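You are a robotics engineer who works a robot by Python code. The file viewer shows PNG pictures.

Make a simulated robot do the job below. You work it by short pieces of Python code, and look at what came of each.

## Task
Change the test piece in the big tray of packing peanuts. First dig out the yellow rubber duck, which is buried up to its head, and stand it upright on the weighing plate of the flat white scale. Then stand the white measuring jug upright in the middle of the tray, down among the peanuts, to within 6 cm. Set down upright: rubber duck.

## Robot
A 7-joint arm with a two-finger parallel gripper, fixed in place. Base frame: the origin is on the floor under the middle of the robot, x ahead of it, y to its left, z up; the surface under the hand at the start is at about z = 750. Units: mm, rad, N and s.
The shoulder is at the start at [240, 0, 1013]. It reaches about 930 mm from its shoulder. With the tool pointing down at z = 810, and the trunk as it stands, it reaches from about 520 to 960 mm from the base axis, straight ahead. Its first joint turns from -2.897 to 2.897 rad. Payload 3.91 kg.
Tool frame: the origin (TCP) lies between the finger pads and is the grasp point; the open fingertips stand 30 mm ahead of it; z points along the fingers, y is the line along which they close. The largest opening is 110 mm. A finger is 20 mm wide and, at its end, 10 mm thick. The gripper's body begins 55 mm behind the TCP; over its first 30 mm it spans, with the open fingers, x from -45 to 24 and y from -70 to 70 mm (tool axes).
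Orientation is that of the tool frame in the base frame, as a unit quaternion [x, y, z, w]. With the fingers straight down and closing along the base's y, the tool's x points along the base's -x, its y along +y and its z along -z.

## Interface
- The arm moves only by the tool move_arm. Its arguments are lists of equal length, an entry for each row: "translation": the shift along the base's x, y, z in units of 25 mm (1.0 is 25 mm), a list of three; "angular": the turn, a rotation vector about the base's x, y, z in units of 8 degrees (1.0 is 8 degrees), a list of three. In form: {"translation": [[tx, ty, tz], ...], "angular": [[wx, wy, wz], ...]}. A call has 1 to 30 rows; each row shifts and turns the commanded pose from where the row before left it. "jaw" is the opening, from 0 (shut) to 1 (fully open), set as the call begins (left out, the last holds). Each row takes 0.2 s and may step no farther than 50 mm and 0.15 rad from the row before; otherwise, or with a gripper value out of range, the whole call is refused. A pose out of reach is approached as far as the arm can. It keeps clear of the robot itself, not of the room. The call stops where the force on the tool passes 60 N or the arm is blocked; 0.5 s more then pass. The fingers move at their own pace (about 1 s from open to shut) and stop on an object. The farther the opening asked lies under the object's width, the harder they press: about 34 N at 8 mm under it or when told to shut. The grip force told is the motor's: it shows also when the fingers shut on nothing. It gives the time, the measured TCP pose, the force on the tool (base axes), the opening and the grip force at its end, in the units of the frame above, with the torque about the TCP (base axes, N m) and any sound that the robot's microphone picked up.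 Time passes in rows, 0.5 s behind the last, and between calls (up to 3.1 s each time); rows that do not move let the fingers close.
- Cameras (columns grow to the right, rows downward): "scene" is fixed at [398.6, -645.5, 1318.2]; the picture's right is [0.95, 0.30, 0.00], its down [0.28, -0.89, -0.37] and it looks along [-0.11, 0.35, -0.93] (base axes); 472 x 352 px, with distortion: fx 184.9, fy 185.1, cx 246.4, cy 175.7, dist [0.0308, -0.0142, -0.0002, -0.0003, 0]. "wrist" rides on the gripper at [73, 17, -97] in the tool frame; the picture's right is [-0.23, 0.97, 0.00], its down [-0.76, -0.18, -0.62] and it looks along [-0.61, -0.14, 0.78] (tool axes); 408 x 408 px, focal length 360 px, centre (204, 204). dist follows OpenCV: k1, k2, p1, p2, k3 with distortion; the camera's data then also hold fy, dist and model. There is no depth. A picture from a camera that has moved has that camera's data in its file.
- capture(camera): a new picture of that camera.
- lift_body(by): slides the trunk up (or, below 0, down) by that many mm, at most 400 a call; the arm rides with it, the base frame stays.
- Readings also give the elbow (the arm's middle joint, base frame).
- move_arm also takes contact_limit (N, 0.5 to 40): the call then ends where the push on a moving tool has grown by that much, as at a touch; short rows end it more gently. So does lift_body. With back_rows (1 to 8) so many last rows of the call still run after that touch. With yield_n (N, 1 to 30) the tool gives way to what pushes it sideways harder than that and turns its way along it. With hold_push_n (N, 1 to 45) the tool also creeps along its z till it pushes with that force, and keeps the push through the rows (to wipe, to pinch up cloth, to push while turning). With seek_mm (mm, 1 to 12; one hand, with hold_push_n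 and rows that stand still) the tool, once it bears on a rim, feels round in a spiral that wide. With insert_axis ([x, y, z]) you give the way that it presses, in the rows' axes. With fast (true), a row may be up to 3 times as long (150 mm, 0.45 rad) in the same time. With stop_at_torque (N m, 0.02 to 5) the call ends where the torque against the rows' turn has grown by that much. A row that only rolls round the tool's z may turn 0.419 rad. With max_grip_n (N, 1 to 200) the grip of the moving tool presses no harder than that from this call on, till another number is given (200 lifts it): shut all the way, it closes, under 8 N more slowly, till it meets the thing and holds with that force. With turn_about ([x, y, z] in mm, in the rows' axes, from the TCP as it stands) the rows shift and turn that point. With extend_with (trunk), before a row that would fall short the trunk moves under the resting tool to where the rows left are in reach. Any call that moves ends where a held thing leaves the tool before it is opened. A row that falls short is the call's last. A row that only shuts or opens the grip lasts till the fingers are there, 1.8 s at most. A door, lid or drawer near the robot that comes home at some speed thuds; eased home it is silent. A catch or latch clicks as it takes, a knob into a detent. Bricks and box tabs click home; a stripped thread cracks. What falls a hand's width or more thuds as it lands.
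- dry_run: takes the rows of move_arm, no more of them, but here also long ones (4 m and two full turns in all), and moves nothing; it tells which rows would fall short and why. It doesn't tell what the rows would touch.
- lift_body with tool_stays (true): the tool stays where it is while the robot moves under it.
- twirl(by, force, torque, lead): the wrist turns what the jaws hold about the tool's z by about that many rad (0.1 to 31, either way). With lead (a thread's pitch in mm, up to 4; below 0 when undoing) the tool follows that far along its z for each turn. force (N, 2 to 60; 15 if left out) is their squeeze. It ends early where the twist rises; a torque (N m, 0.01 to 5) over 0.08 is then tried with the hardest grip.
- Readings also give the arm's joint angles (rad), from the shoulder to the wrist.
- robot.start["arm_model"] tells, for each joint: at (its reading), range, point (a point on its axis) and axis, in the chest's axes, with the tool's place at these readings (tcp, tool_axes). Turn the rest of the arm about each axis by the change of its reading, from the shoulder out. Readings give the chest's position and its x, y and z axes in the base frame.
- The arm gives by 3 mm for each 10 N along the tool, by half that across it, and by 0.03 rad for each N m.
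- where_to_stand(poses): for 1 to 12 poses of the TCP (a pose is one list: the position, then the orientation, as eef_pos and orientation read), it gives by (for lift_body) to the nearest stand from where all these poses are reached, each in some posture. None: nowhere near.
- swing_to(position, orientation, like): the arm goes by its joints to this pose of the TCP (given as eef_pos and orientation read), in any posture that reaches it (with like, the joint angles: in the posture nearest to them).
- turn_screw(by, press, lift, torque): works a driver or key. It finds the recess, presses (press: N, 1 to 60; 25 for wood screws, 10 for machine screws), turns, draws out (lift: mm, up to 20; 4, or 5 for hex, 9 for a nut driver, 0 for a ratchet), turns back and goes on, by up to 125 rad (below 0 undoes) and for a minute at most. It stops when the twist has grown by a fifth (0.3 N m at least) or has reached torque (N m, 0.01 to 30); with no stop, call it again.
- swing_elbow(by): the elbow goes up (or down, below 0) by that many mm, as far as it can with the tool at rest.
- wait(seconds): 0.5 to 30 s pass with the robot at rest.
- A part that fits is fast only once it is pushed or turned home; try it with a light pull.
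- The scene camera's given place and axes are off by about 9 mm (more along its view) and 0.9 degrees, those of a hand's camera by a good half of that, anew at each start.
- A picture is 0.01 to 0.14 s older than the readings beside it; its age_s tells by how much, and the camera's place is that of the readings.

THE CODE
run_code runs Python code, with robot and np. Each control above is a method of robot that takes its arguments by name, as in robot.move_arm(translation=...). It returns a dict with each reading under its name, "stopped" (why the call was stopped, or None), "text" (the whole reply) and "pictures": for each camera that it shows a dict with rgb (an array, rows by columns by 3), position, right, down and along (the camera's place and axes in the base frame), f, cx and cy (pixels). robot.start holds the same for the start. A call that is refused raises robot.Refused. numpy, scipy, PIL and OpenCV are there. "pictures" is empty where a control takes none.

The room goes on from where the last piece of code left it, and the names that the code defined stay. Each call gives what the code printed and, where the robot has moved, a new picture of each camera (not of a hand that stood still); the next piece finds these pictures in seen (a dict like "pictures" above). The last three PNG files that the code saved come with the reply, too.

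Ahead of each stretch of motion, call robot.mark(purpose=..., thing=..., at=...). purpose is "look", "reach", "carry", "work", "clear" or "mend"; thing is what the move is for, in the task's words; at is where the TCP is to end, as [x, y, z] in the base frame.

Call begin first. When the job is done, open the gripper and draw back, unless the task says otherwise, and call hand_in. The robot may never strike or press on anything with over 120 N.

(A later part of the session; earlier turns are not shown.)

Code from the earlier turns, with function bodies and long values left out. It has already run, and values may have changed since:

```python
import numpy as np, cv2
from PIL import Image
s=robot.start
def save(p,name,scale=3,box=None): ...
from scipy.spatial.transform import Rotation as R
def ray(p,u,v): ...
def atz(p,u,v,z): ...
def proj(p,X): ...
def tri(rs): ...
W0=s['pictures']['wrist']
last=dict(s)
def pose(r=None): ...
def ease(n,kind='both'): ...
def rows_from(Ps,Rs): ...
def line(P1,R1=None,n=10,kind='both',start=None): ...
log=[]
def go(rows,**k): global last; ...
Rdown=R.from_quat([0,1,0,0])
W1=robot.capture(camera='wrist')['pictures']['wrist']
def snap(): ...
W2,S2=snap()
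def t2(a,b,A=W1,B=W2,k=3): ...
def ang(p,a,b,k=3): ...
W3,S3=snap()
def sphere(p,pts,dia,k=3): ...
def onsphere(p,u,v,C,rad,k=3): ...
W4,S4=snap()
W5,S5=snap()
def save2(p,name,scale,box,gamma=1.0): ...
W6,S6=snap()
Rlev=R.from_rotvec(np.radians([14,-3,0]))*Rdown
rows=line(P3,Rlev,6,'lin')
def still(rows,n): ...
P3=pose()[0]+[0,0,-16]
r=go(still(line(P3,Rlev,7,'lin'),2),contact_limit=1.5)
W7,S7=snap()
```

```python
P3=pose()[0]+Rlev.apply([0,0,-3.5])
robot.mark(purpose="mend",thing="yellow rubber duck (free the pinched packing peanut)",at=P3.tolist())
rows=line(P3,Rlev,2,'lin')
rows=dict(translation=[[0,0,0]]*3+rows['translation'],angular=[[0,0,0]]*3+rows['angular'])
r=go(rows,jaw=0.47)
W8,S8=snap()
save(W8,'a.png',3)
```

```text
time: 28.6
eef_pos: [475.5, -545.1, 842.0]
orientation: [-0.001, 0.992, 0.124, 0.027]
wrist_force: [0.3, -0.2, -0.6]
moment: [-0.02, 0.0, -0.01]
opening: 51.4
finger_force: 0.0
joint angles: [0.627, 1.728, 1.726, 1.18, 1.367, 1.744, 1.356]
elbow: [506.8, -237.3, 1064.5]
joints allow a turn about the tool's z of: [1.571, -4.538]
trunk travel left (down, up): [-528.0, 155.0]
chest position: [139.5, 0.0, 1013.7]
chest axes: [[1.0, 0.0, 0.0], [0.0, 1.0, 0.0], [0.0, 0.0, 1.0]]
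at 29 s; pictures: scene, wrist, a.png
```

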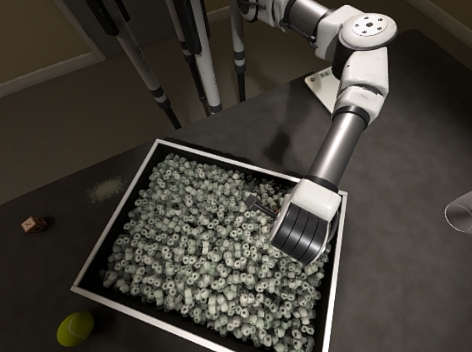

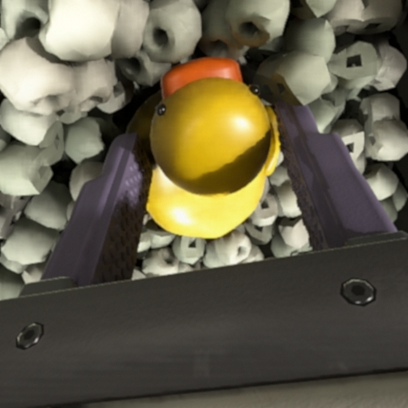

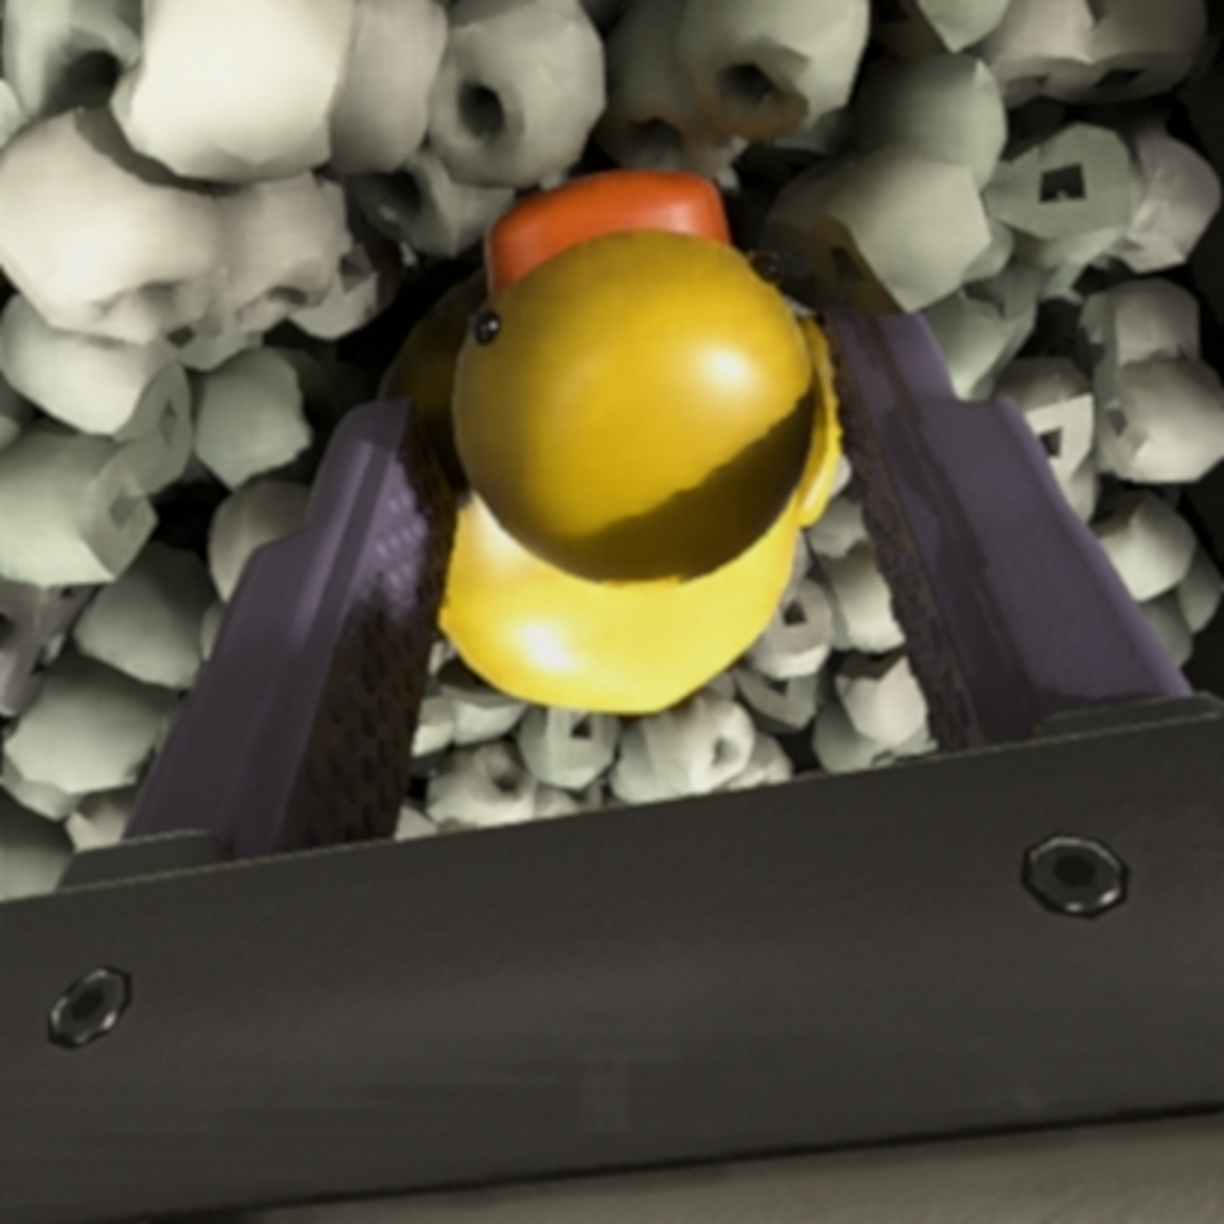

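```python
C8=sphere(W8,[(455,405),(813,395),(650,230),(620,583),(510,538),(760,533)],41.8)
P,Rm=pose();print(Rm.inv().apply(C8-P), Rdown.inv().apply([-7.2,4.7,-20]))
print(onsphere(W8,486,327,C8,21.3),onsphere(W8,766,267,C8,21.3))
P3=P+[-1.5,0,0]
robot.mark(purpose="mend",thing="yellow rubber duck",at=P3.tolist())
r=go(line(P3,Rlev,3,'lin'),jaw=0.0,max_grip_n=20)
if 38<r['opening']<44:
    P4=P3+[0,0,113]
    robot.mark(purpose="carry",thing="yellow rubber duck",at=P4.tolist())
    r=go(line(P4,Rlev,14))
W9,S9=snap()
save(W9,'a.png',3)
```

```text
[11.9  5.9 18.4] [ 7.2  4.7 20. ]
[-16.4 -13.6   0.7] [-12.3  18.7  -0.1]
time: 30.2
eef_pos: [476.5, -546.9, 841.2]
orientation: [0.0, 0.992, 0.121, 0.025]
wrist_force: [0.2, 0.0, 0.0]
moment: [-0.02, -0.01, -0.01]
opening: 40.6
finger_force: 18.2
joint angles: [0.627, 1.724, 1.724, 1.182, 1.367, 1.737, 1.354]
elbow: [507.9, -238.1, 1064.5]
joints allow a turn about the tool's z of: [1.571, -4.538]
trunk travel left (down, up): [-528.0, 155.0]
chest position: [139.6, 0.1, 1013.6]
chest axes: [[1.0, 0.0, -0.0001], [0.0, 1.0, -0.0001], [0.0001, 0.0001, 1.0]]
time: 32.4
eef_pos: [474.1, -544.2, 919.5]
orientation: [0.0, 0.992, 0.12, 0.025]
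wrist_force: [0.2, 0.5, 0.0]
moment: [0.0, 0.03, 0.0]
opening: 29.0
finger_force: 0.0
joint angles: [0.63, 1.826, 1.66, 1.145, 1.306, 1.841, 1.375]
elbow: [500.5, -234.7, 1099.9]
joints allow a turn about the tool's z of: [1.571, -4.538]
trunk travel left (down, up): [-528.0, 155.0]
chest position: [139.5, 0.0, 1013.7]
chest axes: [[1.0, 0.0, 0.0], [0.0, 1.0, 0.0], [0.0, 0.0, 1.0]]
stopped in row 9: the held thing left the tool; the commanded pose is now the measured one
at 33 s; pictures: scene, wrist, a.png
```

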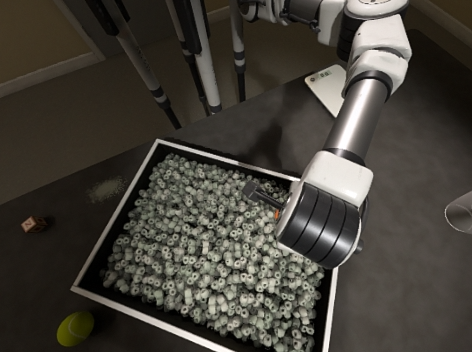

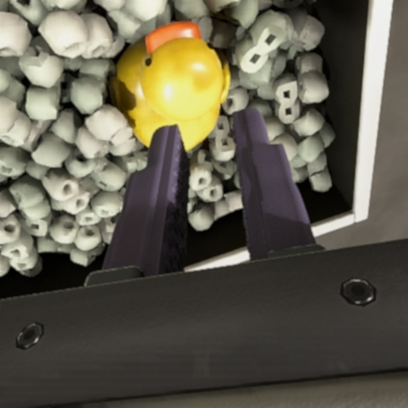

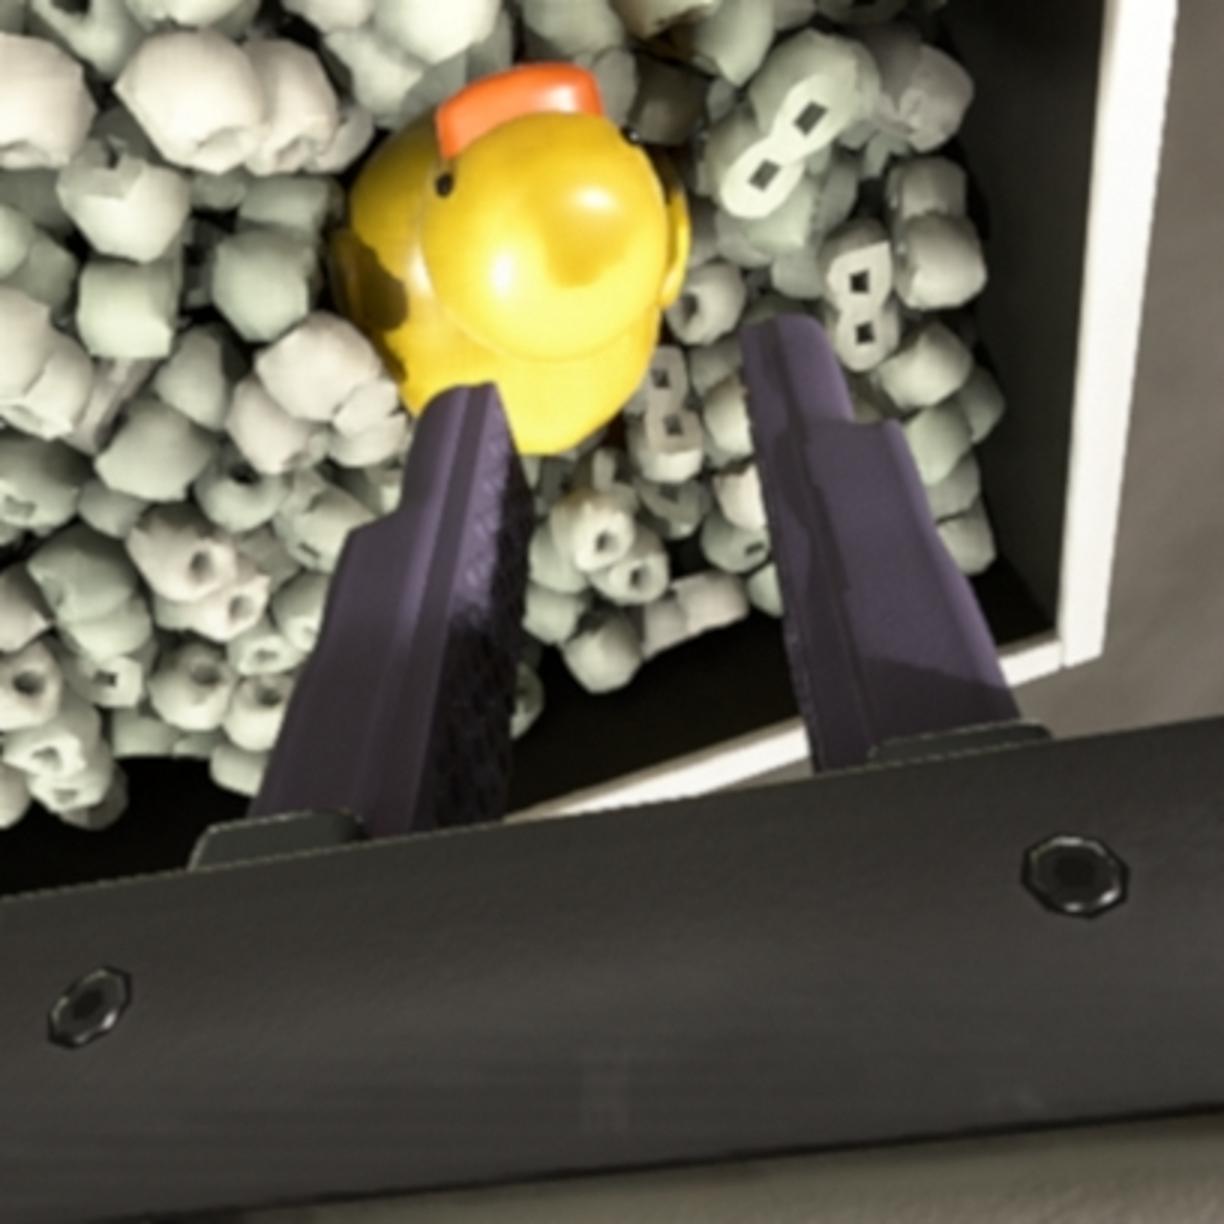

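```python
def grid(p,name,box,scale,gamma=0.6,step=10):
    a=(np.asarray(p['rgb']).astype(float)/255)**gamma*255
    im=Image.fromarray(a.astype(np.uint8)).crop(box)
    im=np.array(im.resize((im.width*scale,im.height*scale),Image.BICUBIC))
    for u in range((box[0]//step+1)*step,box[2],step):
        x=int((u-box[0])*scale);cv2.line(im,(x,0),(x,8),(255,0,0),1);cv2.putText(im,str(u),(x-12,22),0,0.4,(255,0,0),1)
    for v in range((box[1]//step+1)*step,box[3],step):
        y=int((v-box[1])*scale);cv2.line(im,(0,y),(8,y),(255,0,0),1);cv2.putText(im,str(v),(10,y+4),0,0.4,(255,0,0),1)
    Image.fromarray(im).save(name)
grid(W1,'a.png',(0,120,150,300),6)
grid(W1,'b.png',(290,70,408,250),6)
grid(W0,'c.png',(330,60,408,220),6)
```

```text
at 33 s; pictures: a.png, b.png, c.png
```

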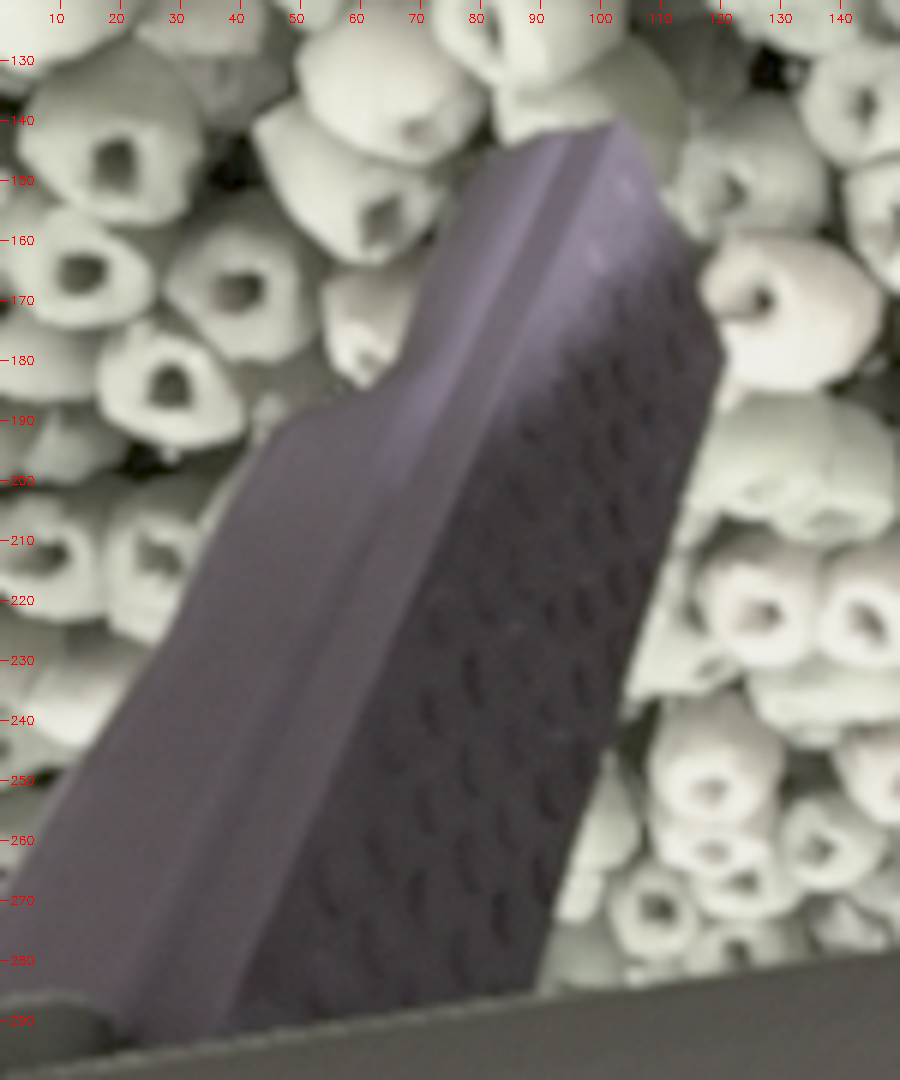

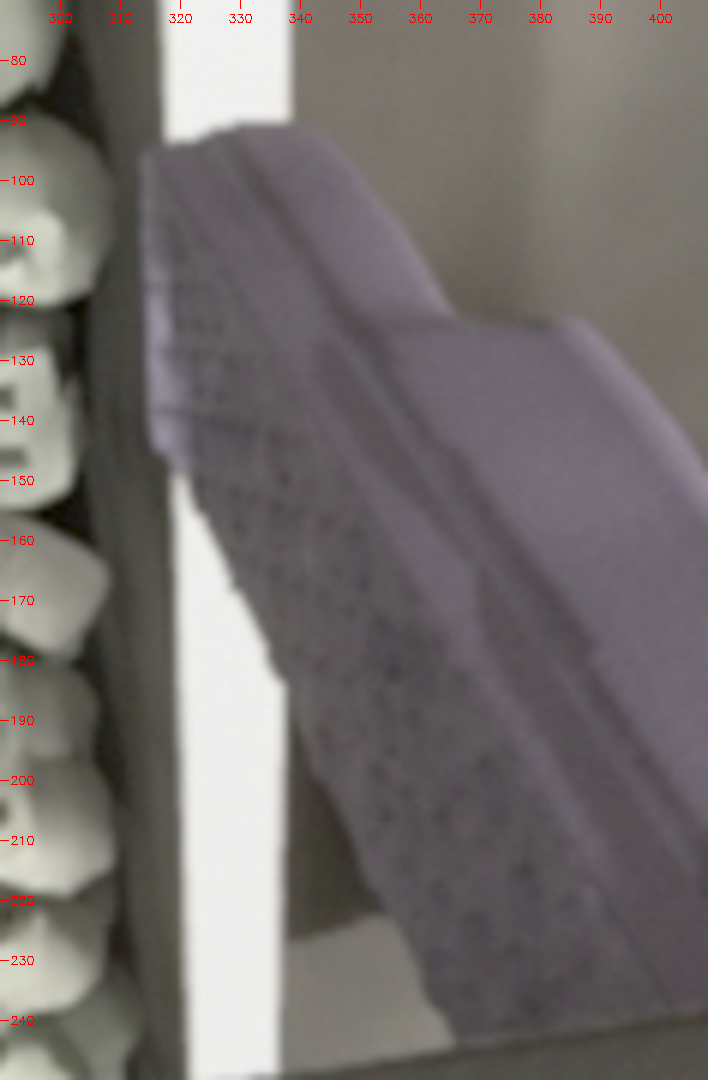

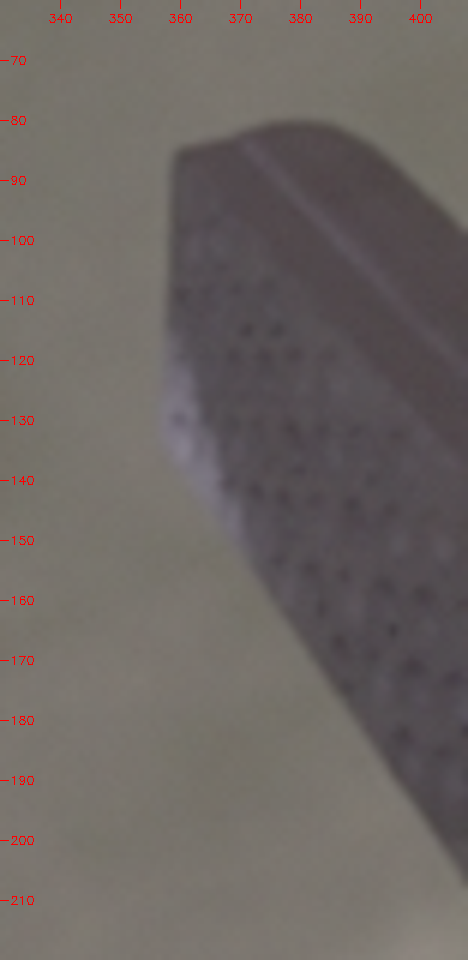

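```python
def toolcam(p,r):
    P,Rm=pose(r);Ri=Rm.inv()
    return dict(position=Ri.apply(p['position']-P),right=Ri.apply(p['right']),down=Ri.apply(p['down']),along=Ri.apply(p['along']),f=p['f'],cx=p['cx'],cy=p['cy'])
for p,r_ in ((W0,s),(W1,log[0]),(W2,log[1]),(W3,log[2]),(W4,log[3]),(W5,log[4]),(W6,log[5]),(W8,log[-3]),(W9,last)):
    T=toolcam(p,r_);print(T['position'],np.round(T['along']*1000),np.round(T['right']*1000))
T=toolcam(W1,log[0]);T['position']=np.array([73.,17,-97])
def ftri(obs):
    rs=[]
    for (u,v,y) in obs:
        o,d=ray(T,u,v);rs.append((o-np.array([0,y,0]),d))
    return tri(rs)
print('front',ftri([(103.7,140,-39.55),(313.7,95,39.55),(358.8,85,55),(67.7,146.5,-55),(495/3,381/3,-14.5),(742/3,327/3,14.5)]))
print('rear',ftri([(121.3,178.5,-39.55),(314.7,143,39.55),(356.8,134.5,55),(88,184,-55)]))
C9=sphere(W9,[(423,235),(668,230),(550,112),(545,360),(460,320),(635,318)],41.8)
P,Rm=pose();print(C9,Rm.inv().apply(C9-P),C8)
print(onsphere(W9,444,183,C9,21.3),onsphere(W9,632,135,C9,21.3))
```

```text
[ 75.3  17.6 -97.4] [-607. -141.  782.] [-228.  974.   -1.]
[ 74.2  16.2 -96.2] [-608. -142.  781.] [-228.  974.   -1.]
[ 74.3  17.8 -96.9] [-607. -141.  782.] [-229.  974.   -2.]
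[ 74.5  18.1 -95.4] [-608. -140.  781.] [-228.  974.   -3.]
[ 74.2  17.7 -95.8] [-610. -140.  780.] [-226.  974.   -1.]
[ 72.4  17.6 -95.8] [-608. -141.  781.] [-228.  974.   -2.]
[ 73.7  17.2 -97.1] [-608. -138.  782.] [-226.  974.   -4.]
[ 73.   17.6 -97.4] [-608. -142.  781.] [-229.  973.   -1.]
[ 73.4  17.  -96.9] [-607. -143.  782.] [-228.  974.    1.]
front (array([16.5,  4.2, 26.2]), [np.float64(0.23930458715168787), np.float64(0.325084330732478), np.float64(0.34885356215086105), np.float64(0.622145884311906), np.float64(0.8101084486252808), np.float64(1.2416766649733268)])
rear (array([-2.8,  3.8, 27. ]), [np.float64(0.5451627501022135), np.float64(0.7587922794885333), np.float64(0.7142648735841027), np.float64(1.0015274192582972)])
[ 468.2 -531.6  826.5] [10.6 -9.9 92.9] [ 464.5 -534.8  825. ]
[-15.5 -14.1   3.6] [-12.4  18.8  -0.2]
at 33 s; pictures: none, as the robot has not moved
```

```python
COFF=np.array([-6.85,-4.0,3.4])
def fixcam(p):
    q=dict(p)
    Mb=np.stack([p['right'],p['down'],p['along']],1); Mt=np.stack([T['right'],T['down'],T['along']],1)
    Rm=R.from_matrix(Mb@Mt.T); q['position']=np.array(p['position'])+Rm.apply(COFF); q['Rtool']=Rm
    q['tcp']=np.array(p['position'])-Rm.apply([73.5,17.3,-96.6])
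    return q
def headtool(p,pts):
    q=fixcam(p);C=sphere(q,pts,41.5);return C,q['Rtool'].inv().apply(C-q['tcp'])
Ch,_=headtool(W9,[(423,235),(668,230),(550,112),(545,360),(460,320),(635,318)]);print(Ch,fixcam(W9)['tcp'])
cmd=[(pose()[0]+fixcam(W9)['tcp'])/2,pose()[1]]
def mv(P1,R1=None,n=10,kind='both',hold=0,**k):
    R1=cmd[1] if R1 is None else R1
    r=go(still(line(P1,R1,n,kind,start=tuple(cmd)),hold),**k)
    if r['stopped']: cmd[:]=pose(r)
    else: cmd[:]=[np.array(P1,float),R1]
    return r
Pg=Ch+[0,0,19.5]
robot.mark(purpose="mend",thing="yellow rubber duck",at=Pg.tolist())
# keep the fingertips above the head while they open
mid=Ch+[0,0,62]
r1=line(mid,Rdown,6,'both',start=tuple(cmd));r=go(r1,jaw=0.48);cmd[:]=[mid,Rdown]
r=mv(Pg,Rdown,8,'lin',contact_limit=4)
W10,S10=snap()
save(W10,'a.png',3)
```

```text
[ 474.7 -534.8  824. ] [ 474.1 -544.7  919.6]
time: 34.8
eef_pos: [475.9, -534.9, 885.7]
orientation: [0.0, 1.0, -0.001, -0.002]
wrist_force: [0.0, -0.5, -0.8]
moment: [-0.02, -0.03, 0.02]
opening: 52.9
finger_force: 0.0
joint angles: [0.431, 1.768, 1.595, 1.431, 1.37, 1.573, 1.283]
elbow: [548.6, -178.6, 1082.5]
joints allow a turn about the tool's z of: [1.745, -4.363]
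trunk travel left (down, up): [-528.0, 155.0]
chest position: [139.6, 0.1, 1013.6]
chest axes: [[1.0, 0.0, -0.0001], [0.0, 1.0, -0.0002], [0.0001, 0.0002, 1.0]]
time: 37.0
eef_pos: [475.6, -533.8, 844.0]
orientation: [0.001, 1.0, 0.0, -0.002]
wrist_force: [0.4, 0.1, -1.0]
moment: [-0.02, -0.02, 0.05]
opening: 52.9
finger_force: 0.1
joint angles: [0.429, 1.716, 1.641, 1.452, 1.414, 1.518, 1.272]
elbow: [551.2, -178.8, 1062.4]
joints allow a turn about the tool's z of: [1.745, -4.363]
trunk travel left (down, up): [-528.0, 155.0]
chest position: [139.5, 0.0, 1013.7]
chest axes: [[1.0, 0.0, 0.0], [0.0, 1.0, 0.0], [0.0, 0.0, 1.0]]
at 37 s; pictures: scene, wrist, a.png
```

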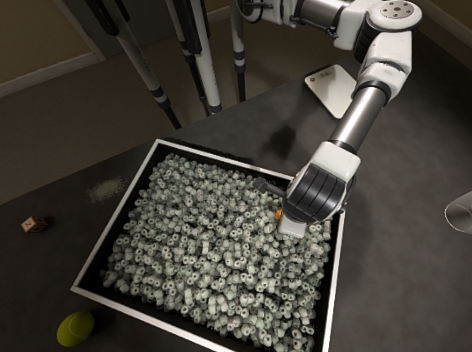

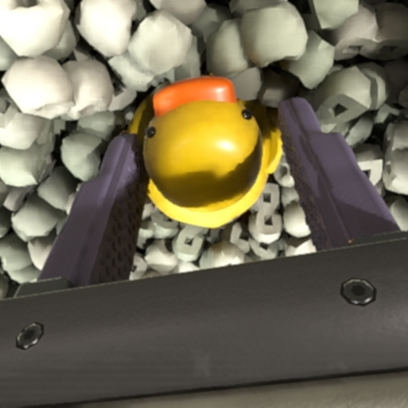

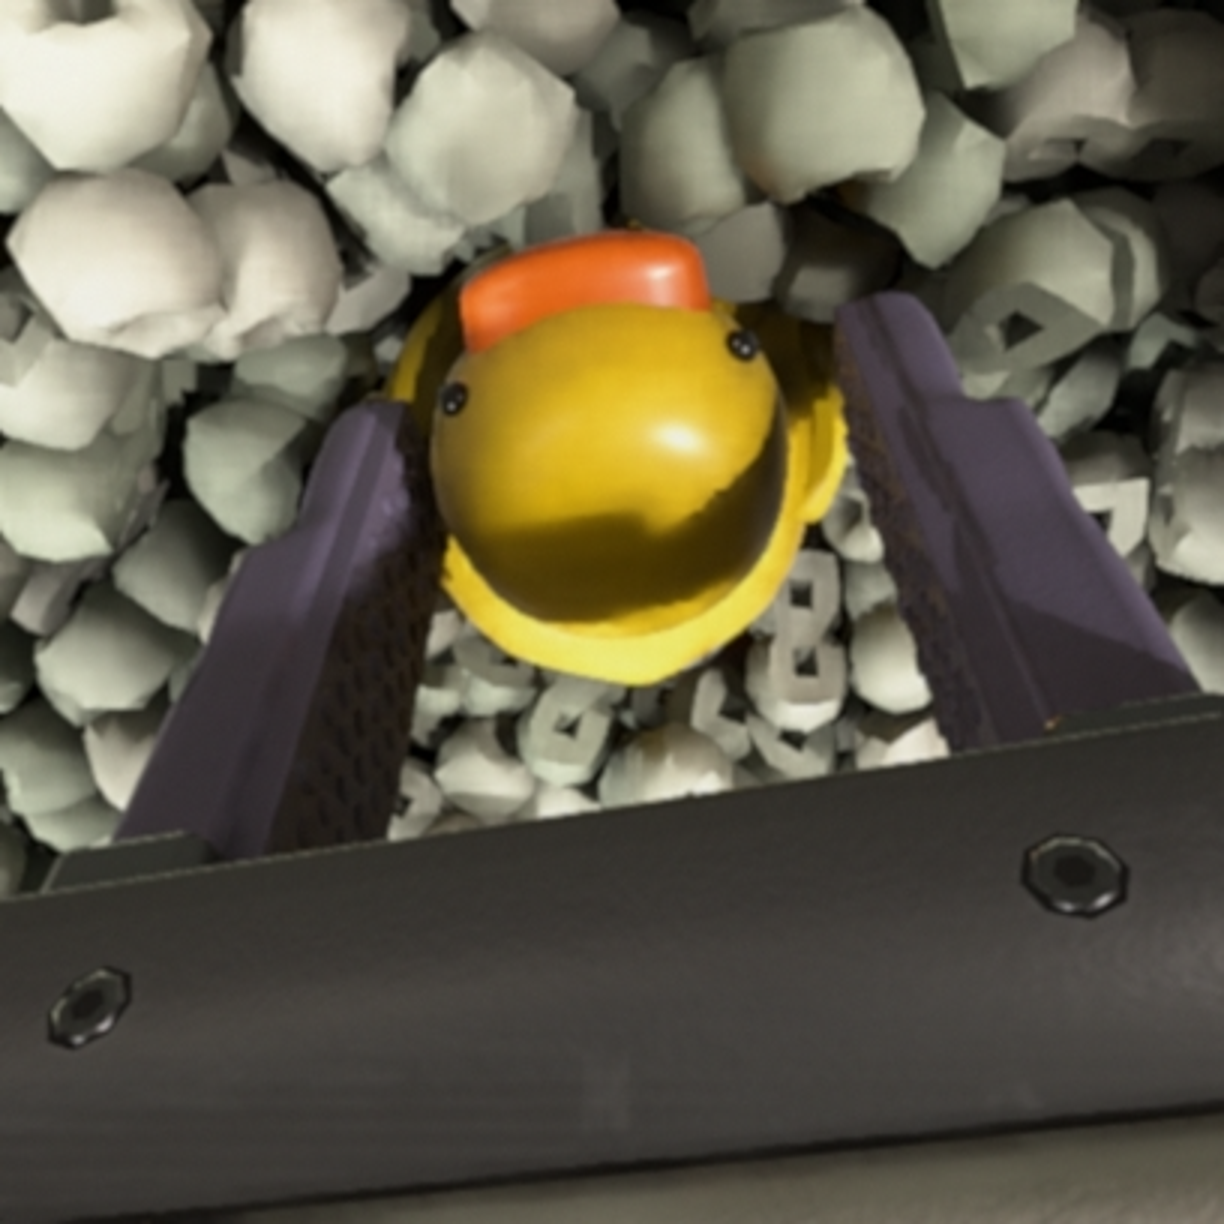

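```python
Ch,Ct=headtool(W10,[(431,465),(789,455),(620,303),(610,637),(480,578),(745,578)]);print(Ch,Ct)
print('first grip',headtool(W5,[(452,435),(803,435),(640,269),(625,615),(500,560),(760,565)]))
q=fixcam(W10);print(onsphere(q,454,399,Ch,21.2),onsphere(q,742,346,Ch,21.2))
if abs(Ct[0])<3:
    Pg=cmd[0]+[0,-1,-1]
    robot.mark(purpose="mend",thing="yellow rubber duck",at=Pg.tolist())
    r=mv(Pg,Rdown,2,'lin',hold=3,jaw=0,max_grip_n=20)
    W11,S11=snap()
    save(W11,'a.png',3)
```

```text
[ 475.3 -535.7  823.7] [-0.4 -2.4 20.5]
first grip (array([ 481.8, -530.6,  934.3]), array([ 2.1,  0.4, 21.1]))
[-14.9 -14.8   2.6] [-10.4  18.2  -4.6]
time: 39.4
eef_pos: [477.0, -537.1, 843.5]
orientation: [0.001, 1.0, 0.0, -0.002]
wrist_force: [0.0, 0.3, 0.6]
mean force: [-0.32, -0.27, 0.19]
moment: [0.02, -0.02, 0.04]
opening: 41.6
finger_force: 20.3
joint angles: [0.435, 1.714, 1.642, 1.442, 1.417, 1.517, 1.276]
elbow: [549.3, -181.6, 1060.5]
joints allow a turn about the tool's z of: [1.745, -4.363]
trunk travel left (down, up): [-528.0, 155.0]
chest position: [139.5, 0.0, 1013.7]
chest axes: [[1.0, 0.0, 0.0], [0.0, 1.0, 0.0], [0.0, 0.0, 1.0]]
at 40 s; pictures: scene, wrist, a.png
```

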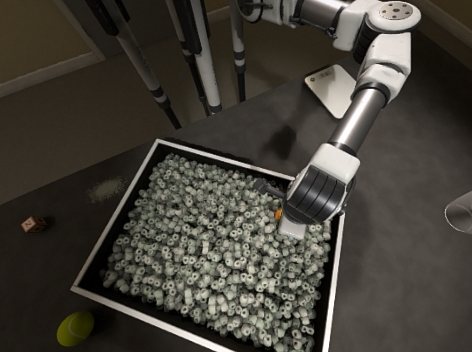

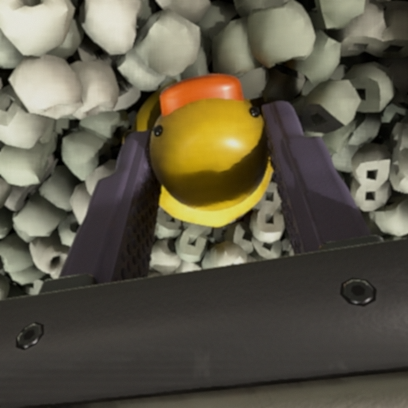

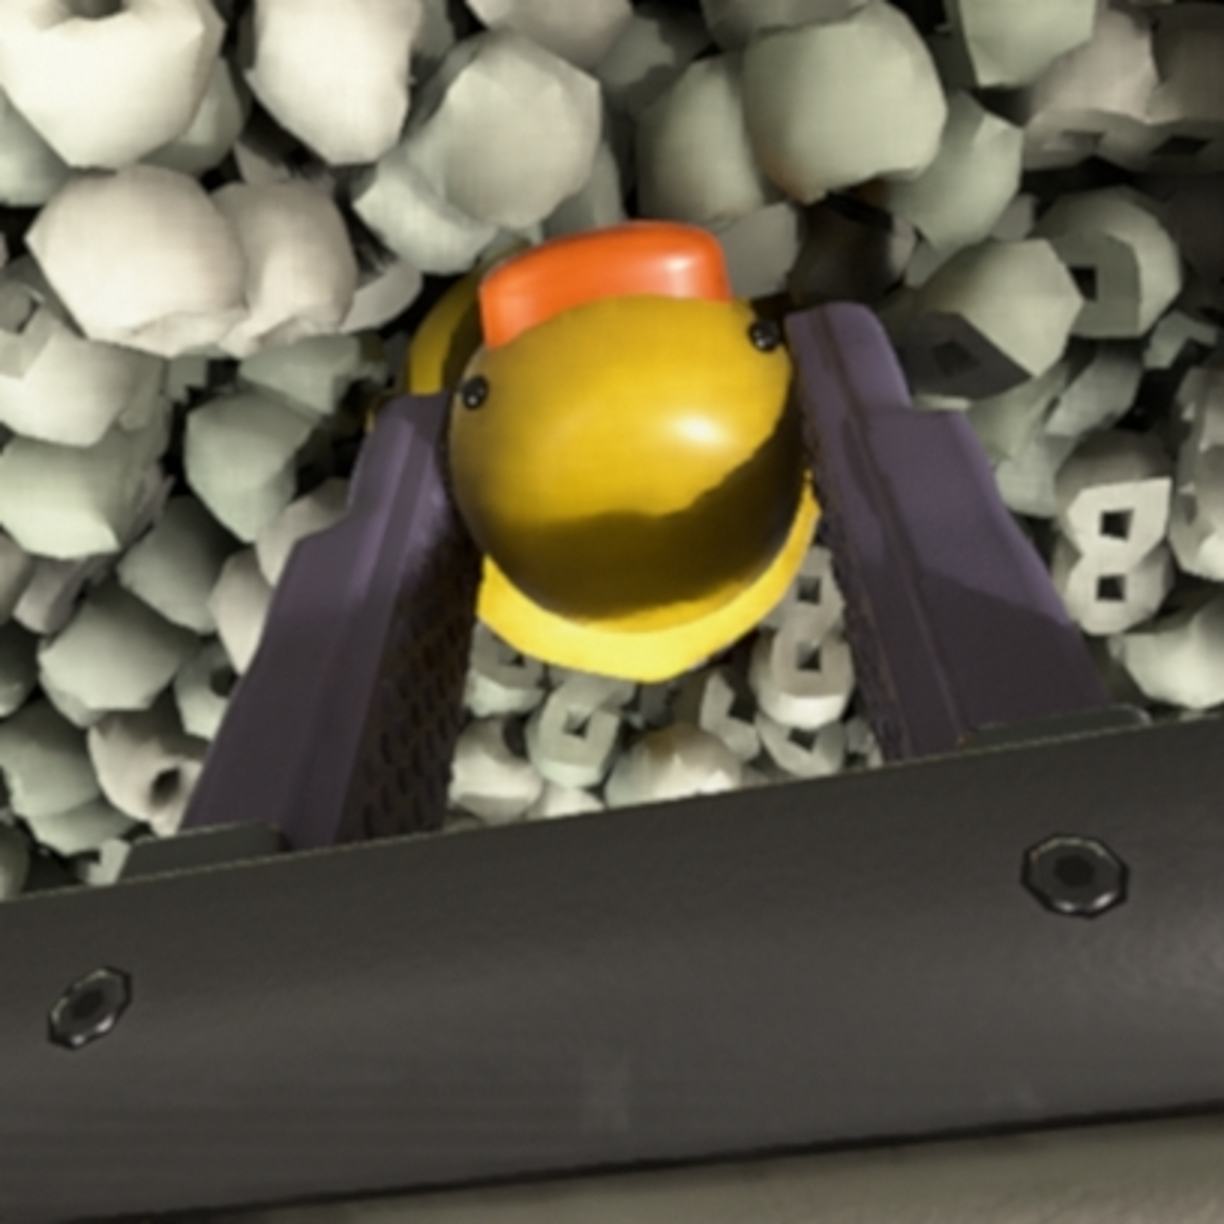

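```python
Pg=np.array([478,-528,950.])
robot.mark(purpose="carry",thing="yellow rubber duck",at=Pg.tolist())
r=mv(Pg,Rdown,14,hold=2)
W12,S12=snap()
save(W12,'a.png',3);save(S12,'b.png',6,(230,130,390,280))
```

```text
time: 43.2
eef_pos: [476.8, -529.9, 950.2]
orientation: [0.0, 1.0, 0.0, -0.002]
wrist_force: [1.4, -0.6, -0.8]
mean force: [-0.31, -0.17, -0.63]
moment: [0.03, 0.01, -0.01]
opening: 41.6
finger_force: 19.4
joint angles: [0.426, 1.848, 1.525, 1.393, 1.3, 1.662, 1.306]
elbow: [542.5, -177.2, 1112.8]
joints allow a turn about the tool's z of: [1.571, -4.363]
trunk travel left (down, up): [-528.0, 155.0]
chest position: [139.5, 0.0, 1013.7]
chest axes: [[1.0, 0.0, 0.0], [0.0, 1.0, 0.0], [0.0, 0.0, 1.0]]
at 43 s; pictures: scene, wrist, a.png, b.png
```

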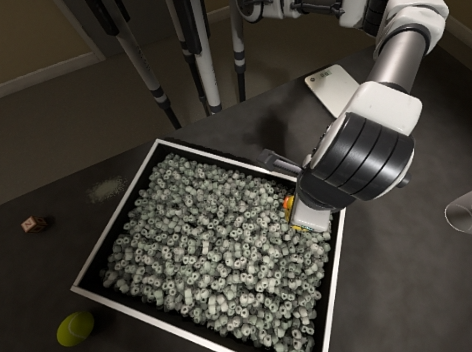

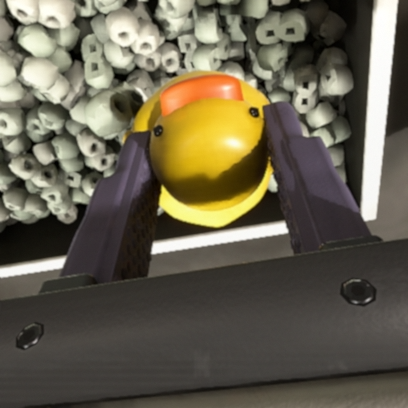

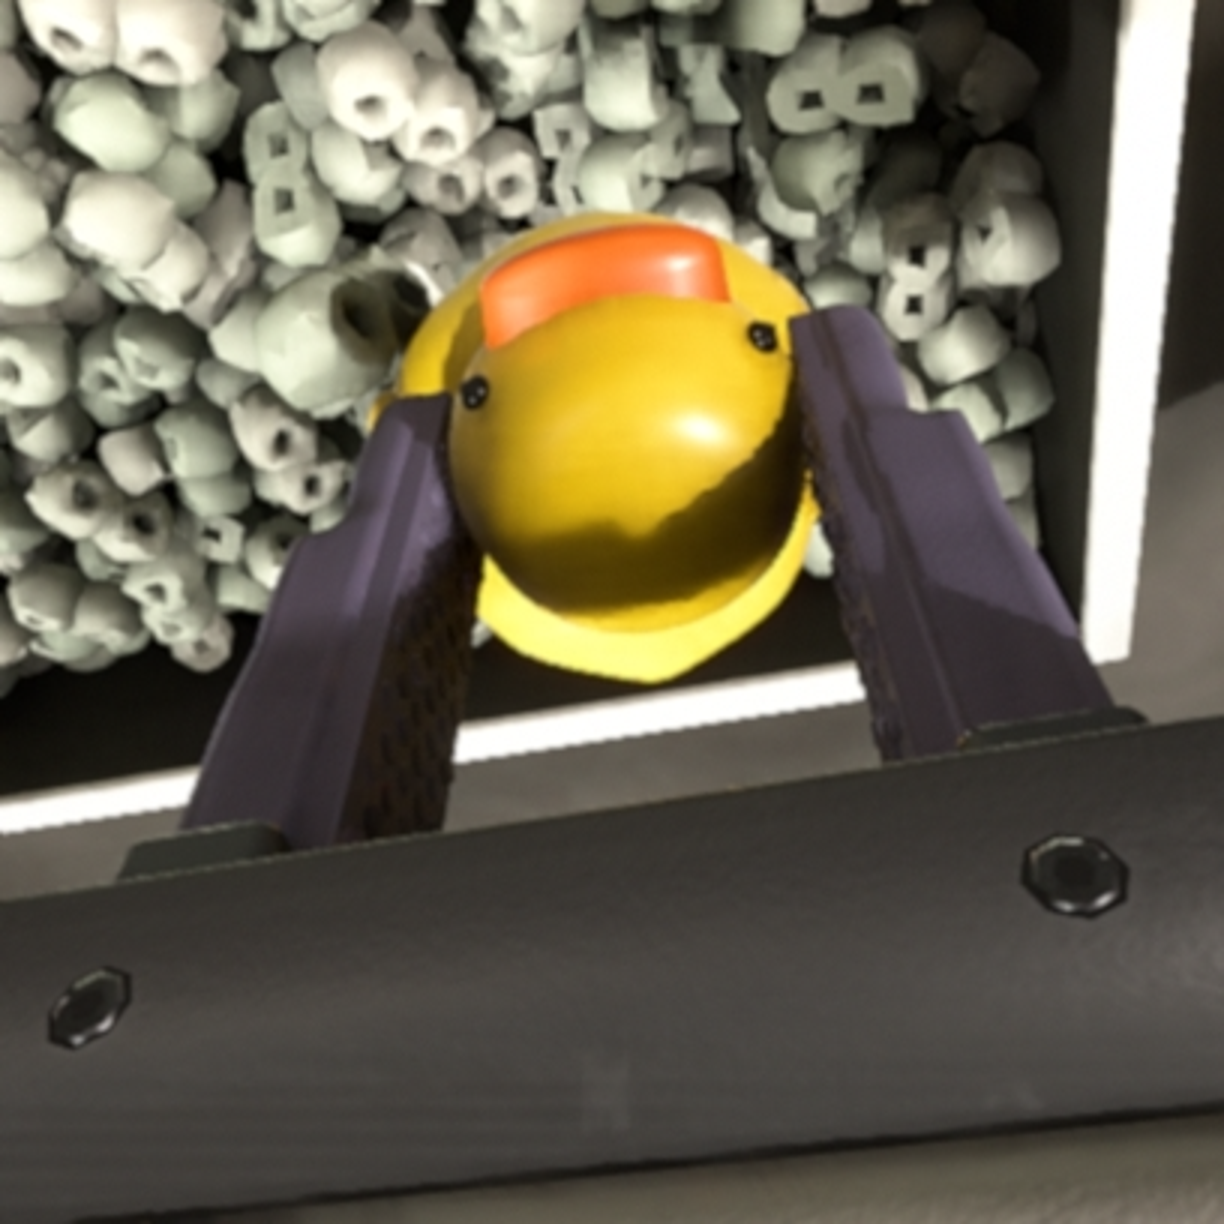

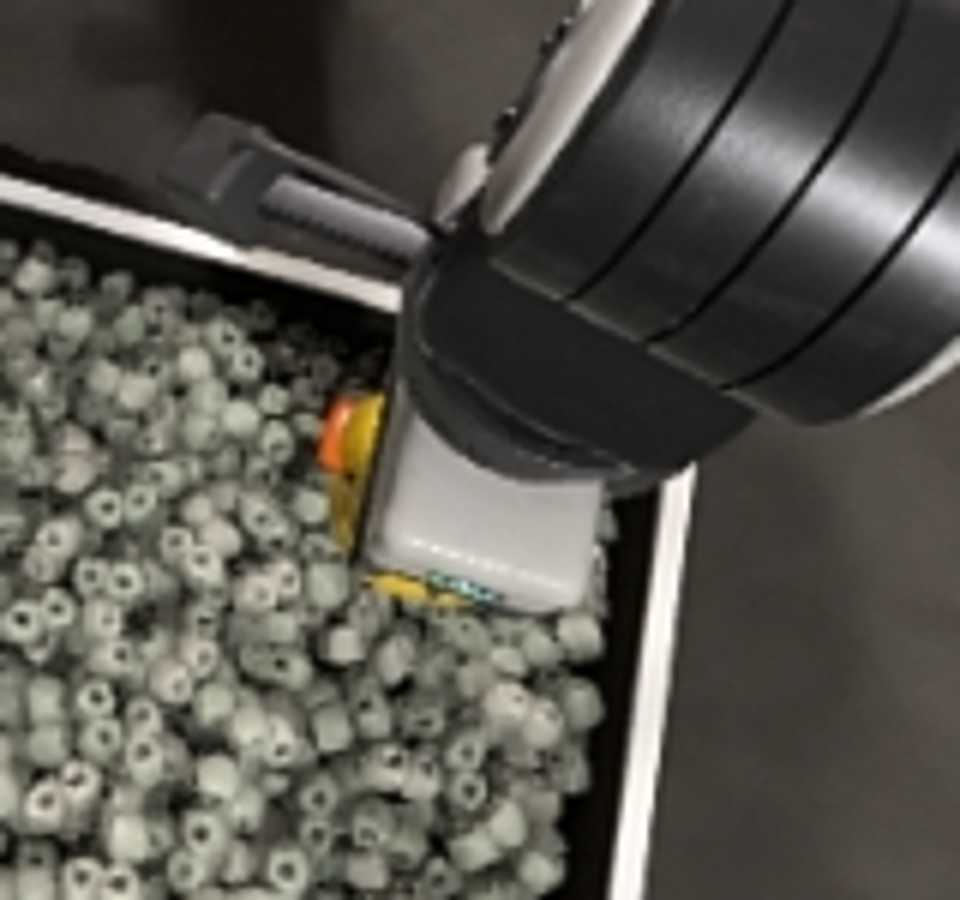

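```python
grid(W12,'a.png',(70,60,180,170),9,0.7)
print(tri([ray(fixcam(W12),330/3,335/3),ray(S12,230+328/6,130+582/6)]))
from scipy.optimize import least_squares
# duck model in its own level frame (beak along -x), from all wrist views
views={ 'W1':(W1,dict(h=(603,613),eL=(534,578),eR=(654,566),b=(592,517)),158),
 'W2':(W2,dict(h=(629,310),eL=(512,238),eR=(729,211),b=(612,124)),276),
 'W5':(W5,dict(h=(627,443),eL=(493,353),eR=(770,316),b=(608,212),t=(622,735)),351),
 'W8':(W8,dict(h=(634,407),eL=(486,327),eR=(766,267),b=(600,174),t=(655,710)),357),
 'W12':(W12,dict(h=(628,459),eL=(474,393),eR=(762,337),b=(596,229),t=(652,684)),357)}
names=list(views)
def model(m): return dict(h=np.zeros(3),eL=np.array([m[0],-m[1],m[2]]),eR=np.array([m[0],m[1],m[2]]),b=np.array([m[3],0,m[4]]),t=np.array([m[5],0,m[6]]))
def res(x):
    M=model(x[:7]);out=[]
    poses={'W1':(x[7:10],np.array([0,0,x[10]])),'W2':(x[7:10],np.array([0,0,x[10]])),'W5':(x[11:14],x[14:17]),'W8':(x[17:20],x[20:23]),'W12':(x[23:26],x[26:29])}
    for n,(p,o,d) in views.items():
        q=fixcam(p);C,rv=poses[n]
        for k,uv in o.items(): out+=list((proj(q,C+R.from_rotvec(rv).apply(M[k]))[0]*3-uv)/(3 if k[0]=='e' else 6))
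        out.append((41.5*1080/np.linalg.norm(C-q['position'])*1.015-d)/6)
    # tail in the scene picture taken while tilted
    q5=fixcam(W5);q6=fixcam(W6);C,rv=poses['W5']
    f=lambda X:q6['tcp']+(q6['Rtool']*q5['Rtool'].inv()).apply(X-q5['tcp'])
    out+=list((proj(S6,f(C+R.from_rotvec(rv).apply(M['t'])))[0]-proj(S6,f(C))[0]-np.array([592-445,535-508])/6)/1.0)
    return np.array(out)
x0=np.r_[-12,16,-2,-24,-10,55,-10, 483,-531,817,-.1, 482,-531,934,-.25,0,-.1, 471,-538,822,0,0,-.1, 477,-529,930,0,.2,-.1]
sol=least_squares(res,x0);x=sol.x
print(x[:7],np.degrees(x[10]),np.abs(sol.fun).max())
for n,i in (('W5',11),('W8',17),('W12',23)): print(n,x[i:i+3],np.degrees(x[i+3:i+6]))
print(x[7:10])
```

```text
(array([ 468.7, -574.7,  886.1]), [np.float64(1.7534824458533638), np.float64(1.7534824458533913)])
[-13.8  15.8   0.9 -24.4  -8.2  52.2  -3.8] -6.3013840185625964 2.1101171960109752
W5 [ 480.2 -529.8  936. ] [-15.5   0.5 -12.3]
W8 [ 469.2 -537.8  824.3] [-2.4 -0.7 -8.1]
W12 [ 474.6 -528.   934.1] [-8.3 13.2 -6.5]
[ 483.6 -530.8  815.6]
at 43 s; pictures: a.png
```

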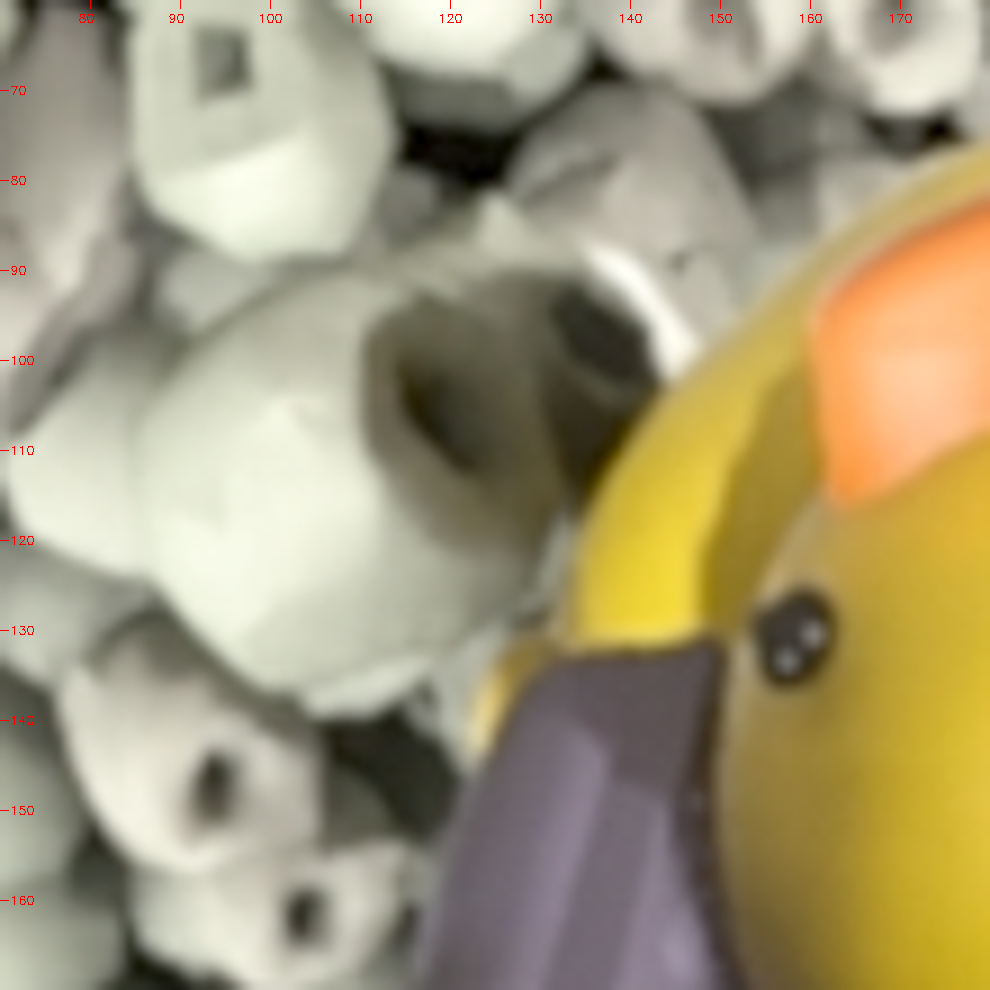

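```python
W13,S13=snap()
save(W13,'a.png',3);save(S13,'b.png',10,(260,180,340,260))
```

```text
at 43 s; pictures: a.png, b.png
```

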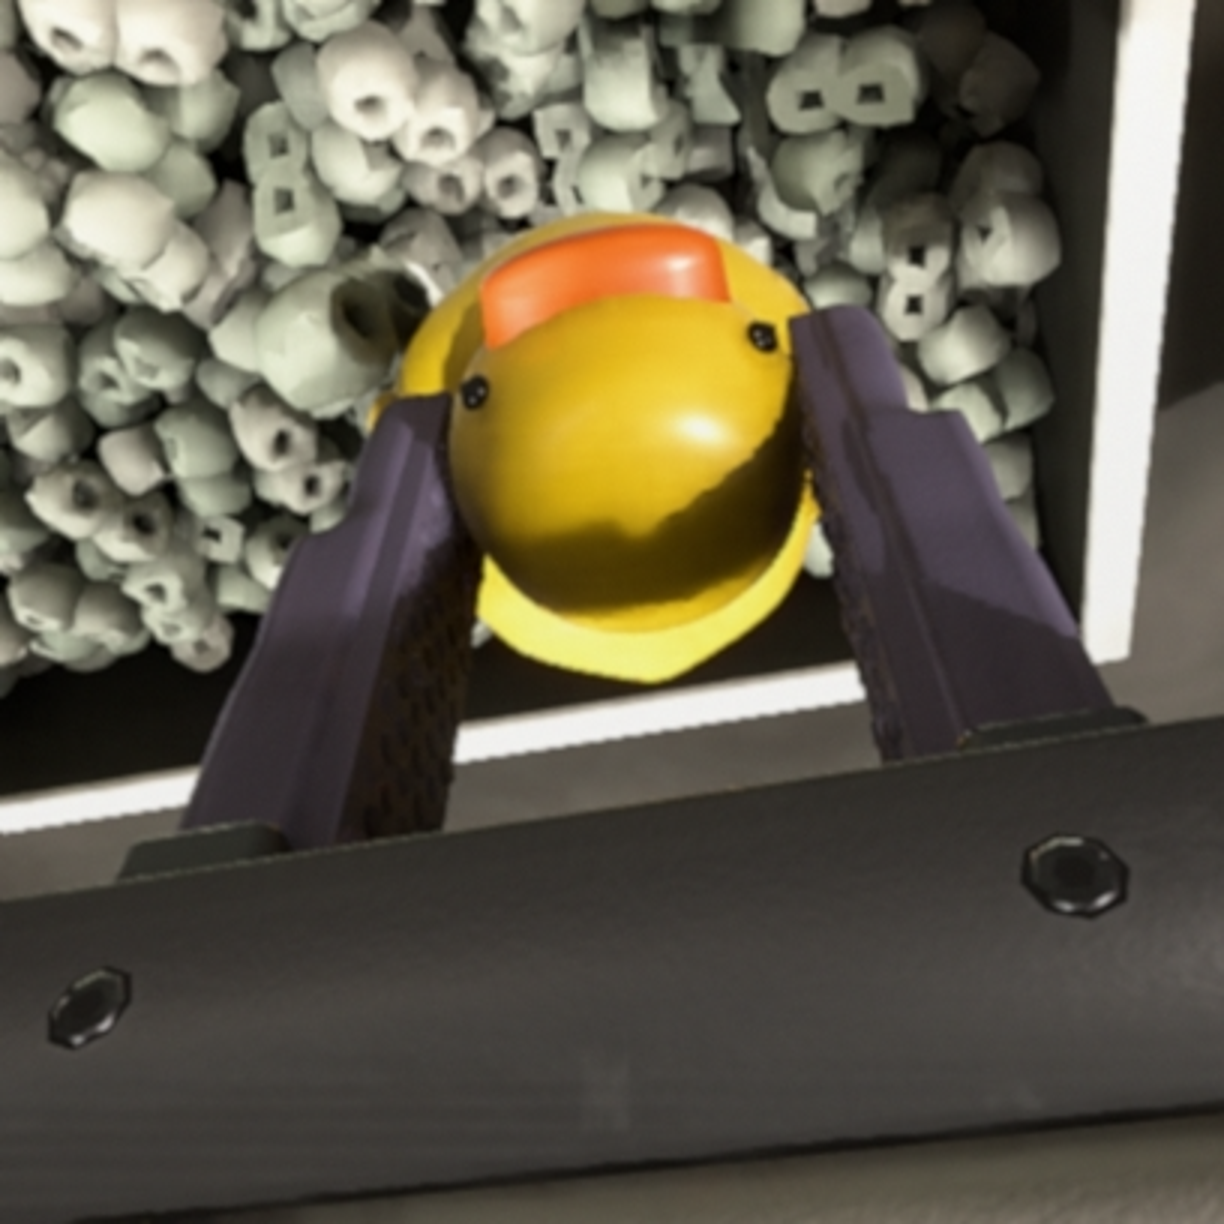

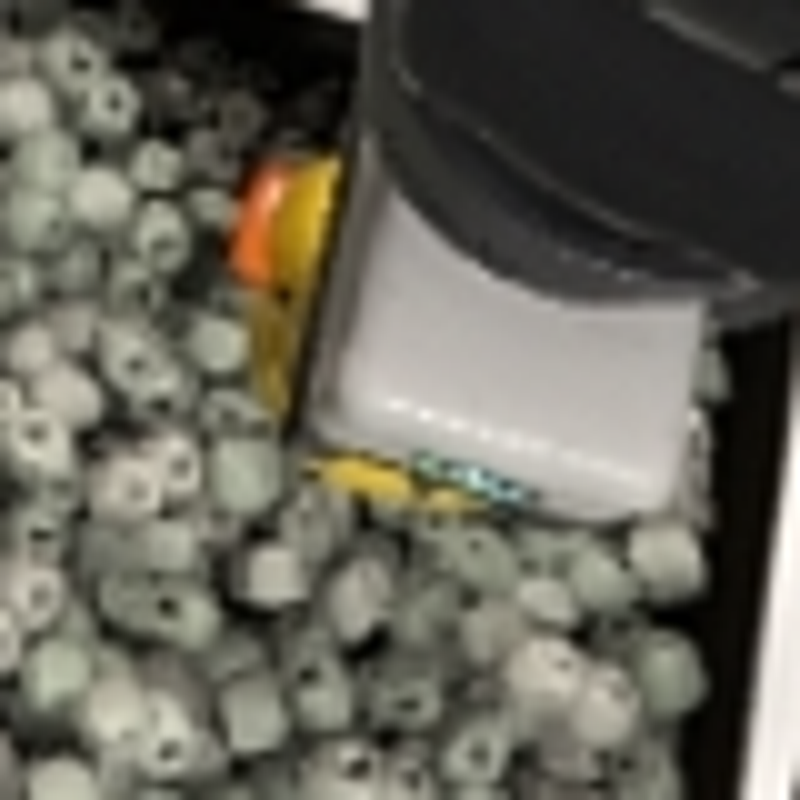

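```python
r=robot.wait(seconds=0.5);print(r['text'])
W13,S13=snap()
save(W13,'a.png',3)
```

```text
time: 43.7
eef_pos: [476.7, -530.0, 950.0]
orientation: [0.001, 1.0, 0.0, -0.002]
wrist_force: [1.1, -0.1, -0.6]
mean force: [-0.14, -0.2, -0.39]
moment: [0.0, 0.03, -0.01]
opening: 41.6
finger_force: 19.2
joint angles: [0.426, 1.848, 1.525, 1.393, 1.3, 1.662, 1.306]
elbow: [542.5, -177.2, 1112.8]
trunk travel left (down, up): [-528.0, 155.0]
chest position: [139.5, 0.0, 1013.7]
chest axes: [[1.0, 0.0, 0.0], [0.0, 1.0, 0.0], [0.0, 0.0, 1.0]]
at 44 s; pictures: scene, wrist, a.png
```

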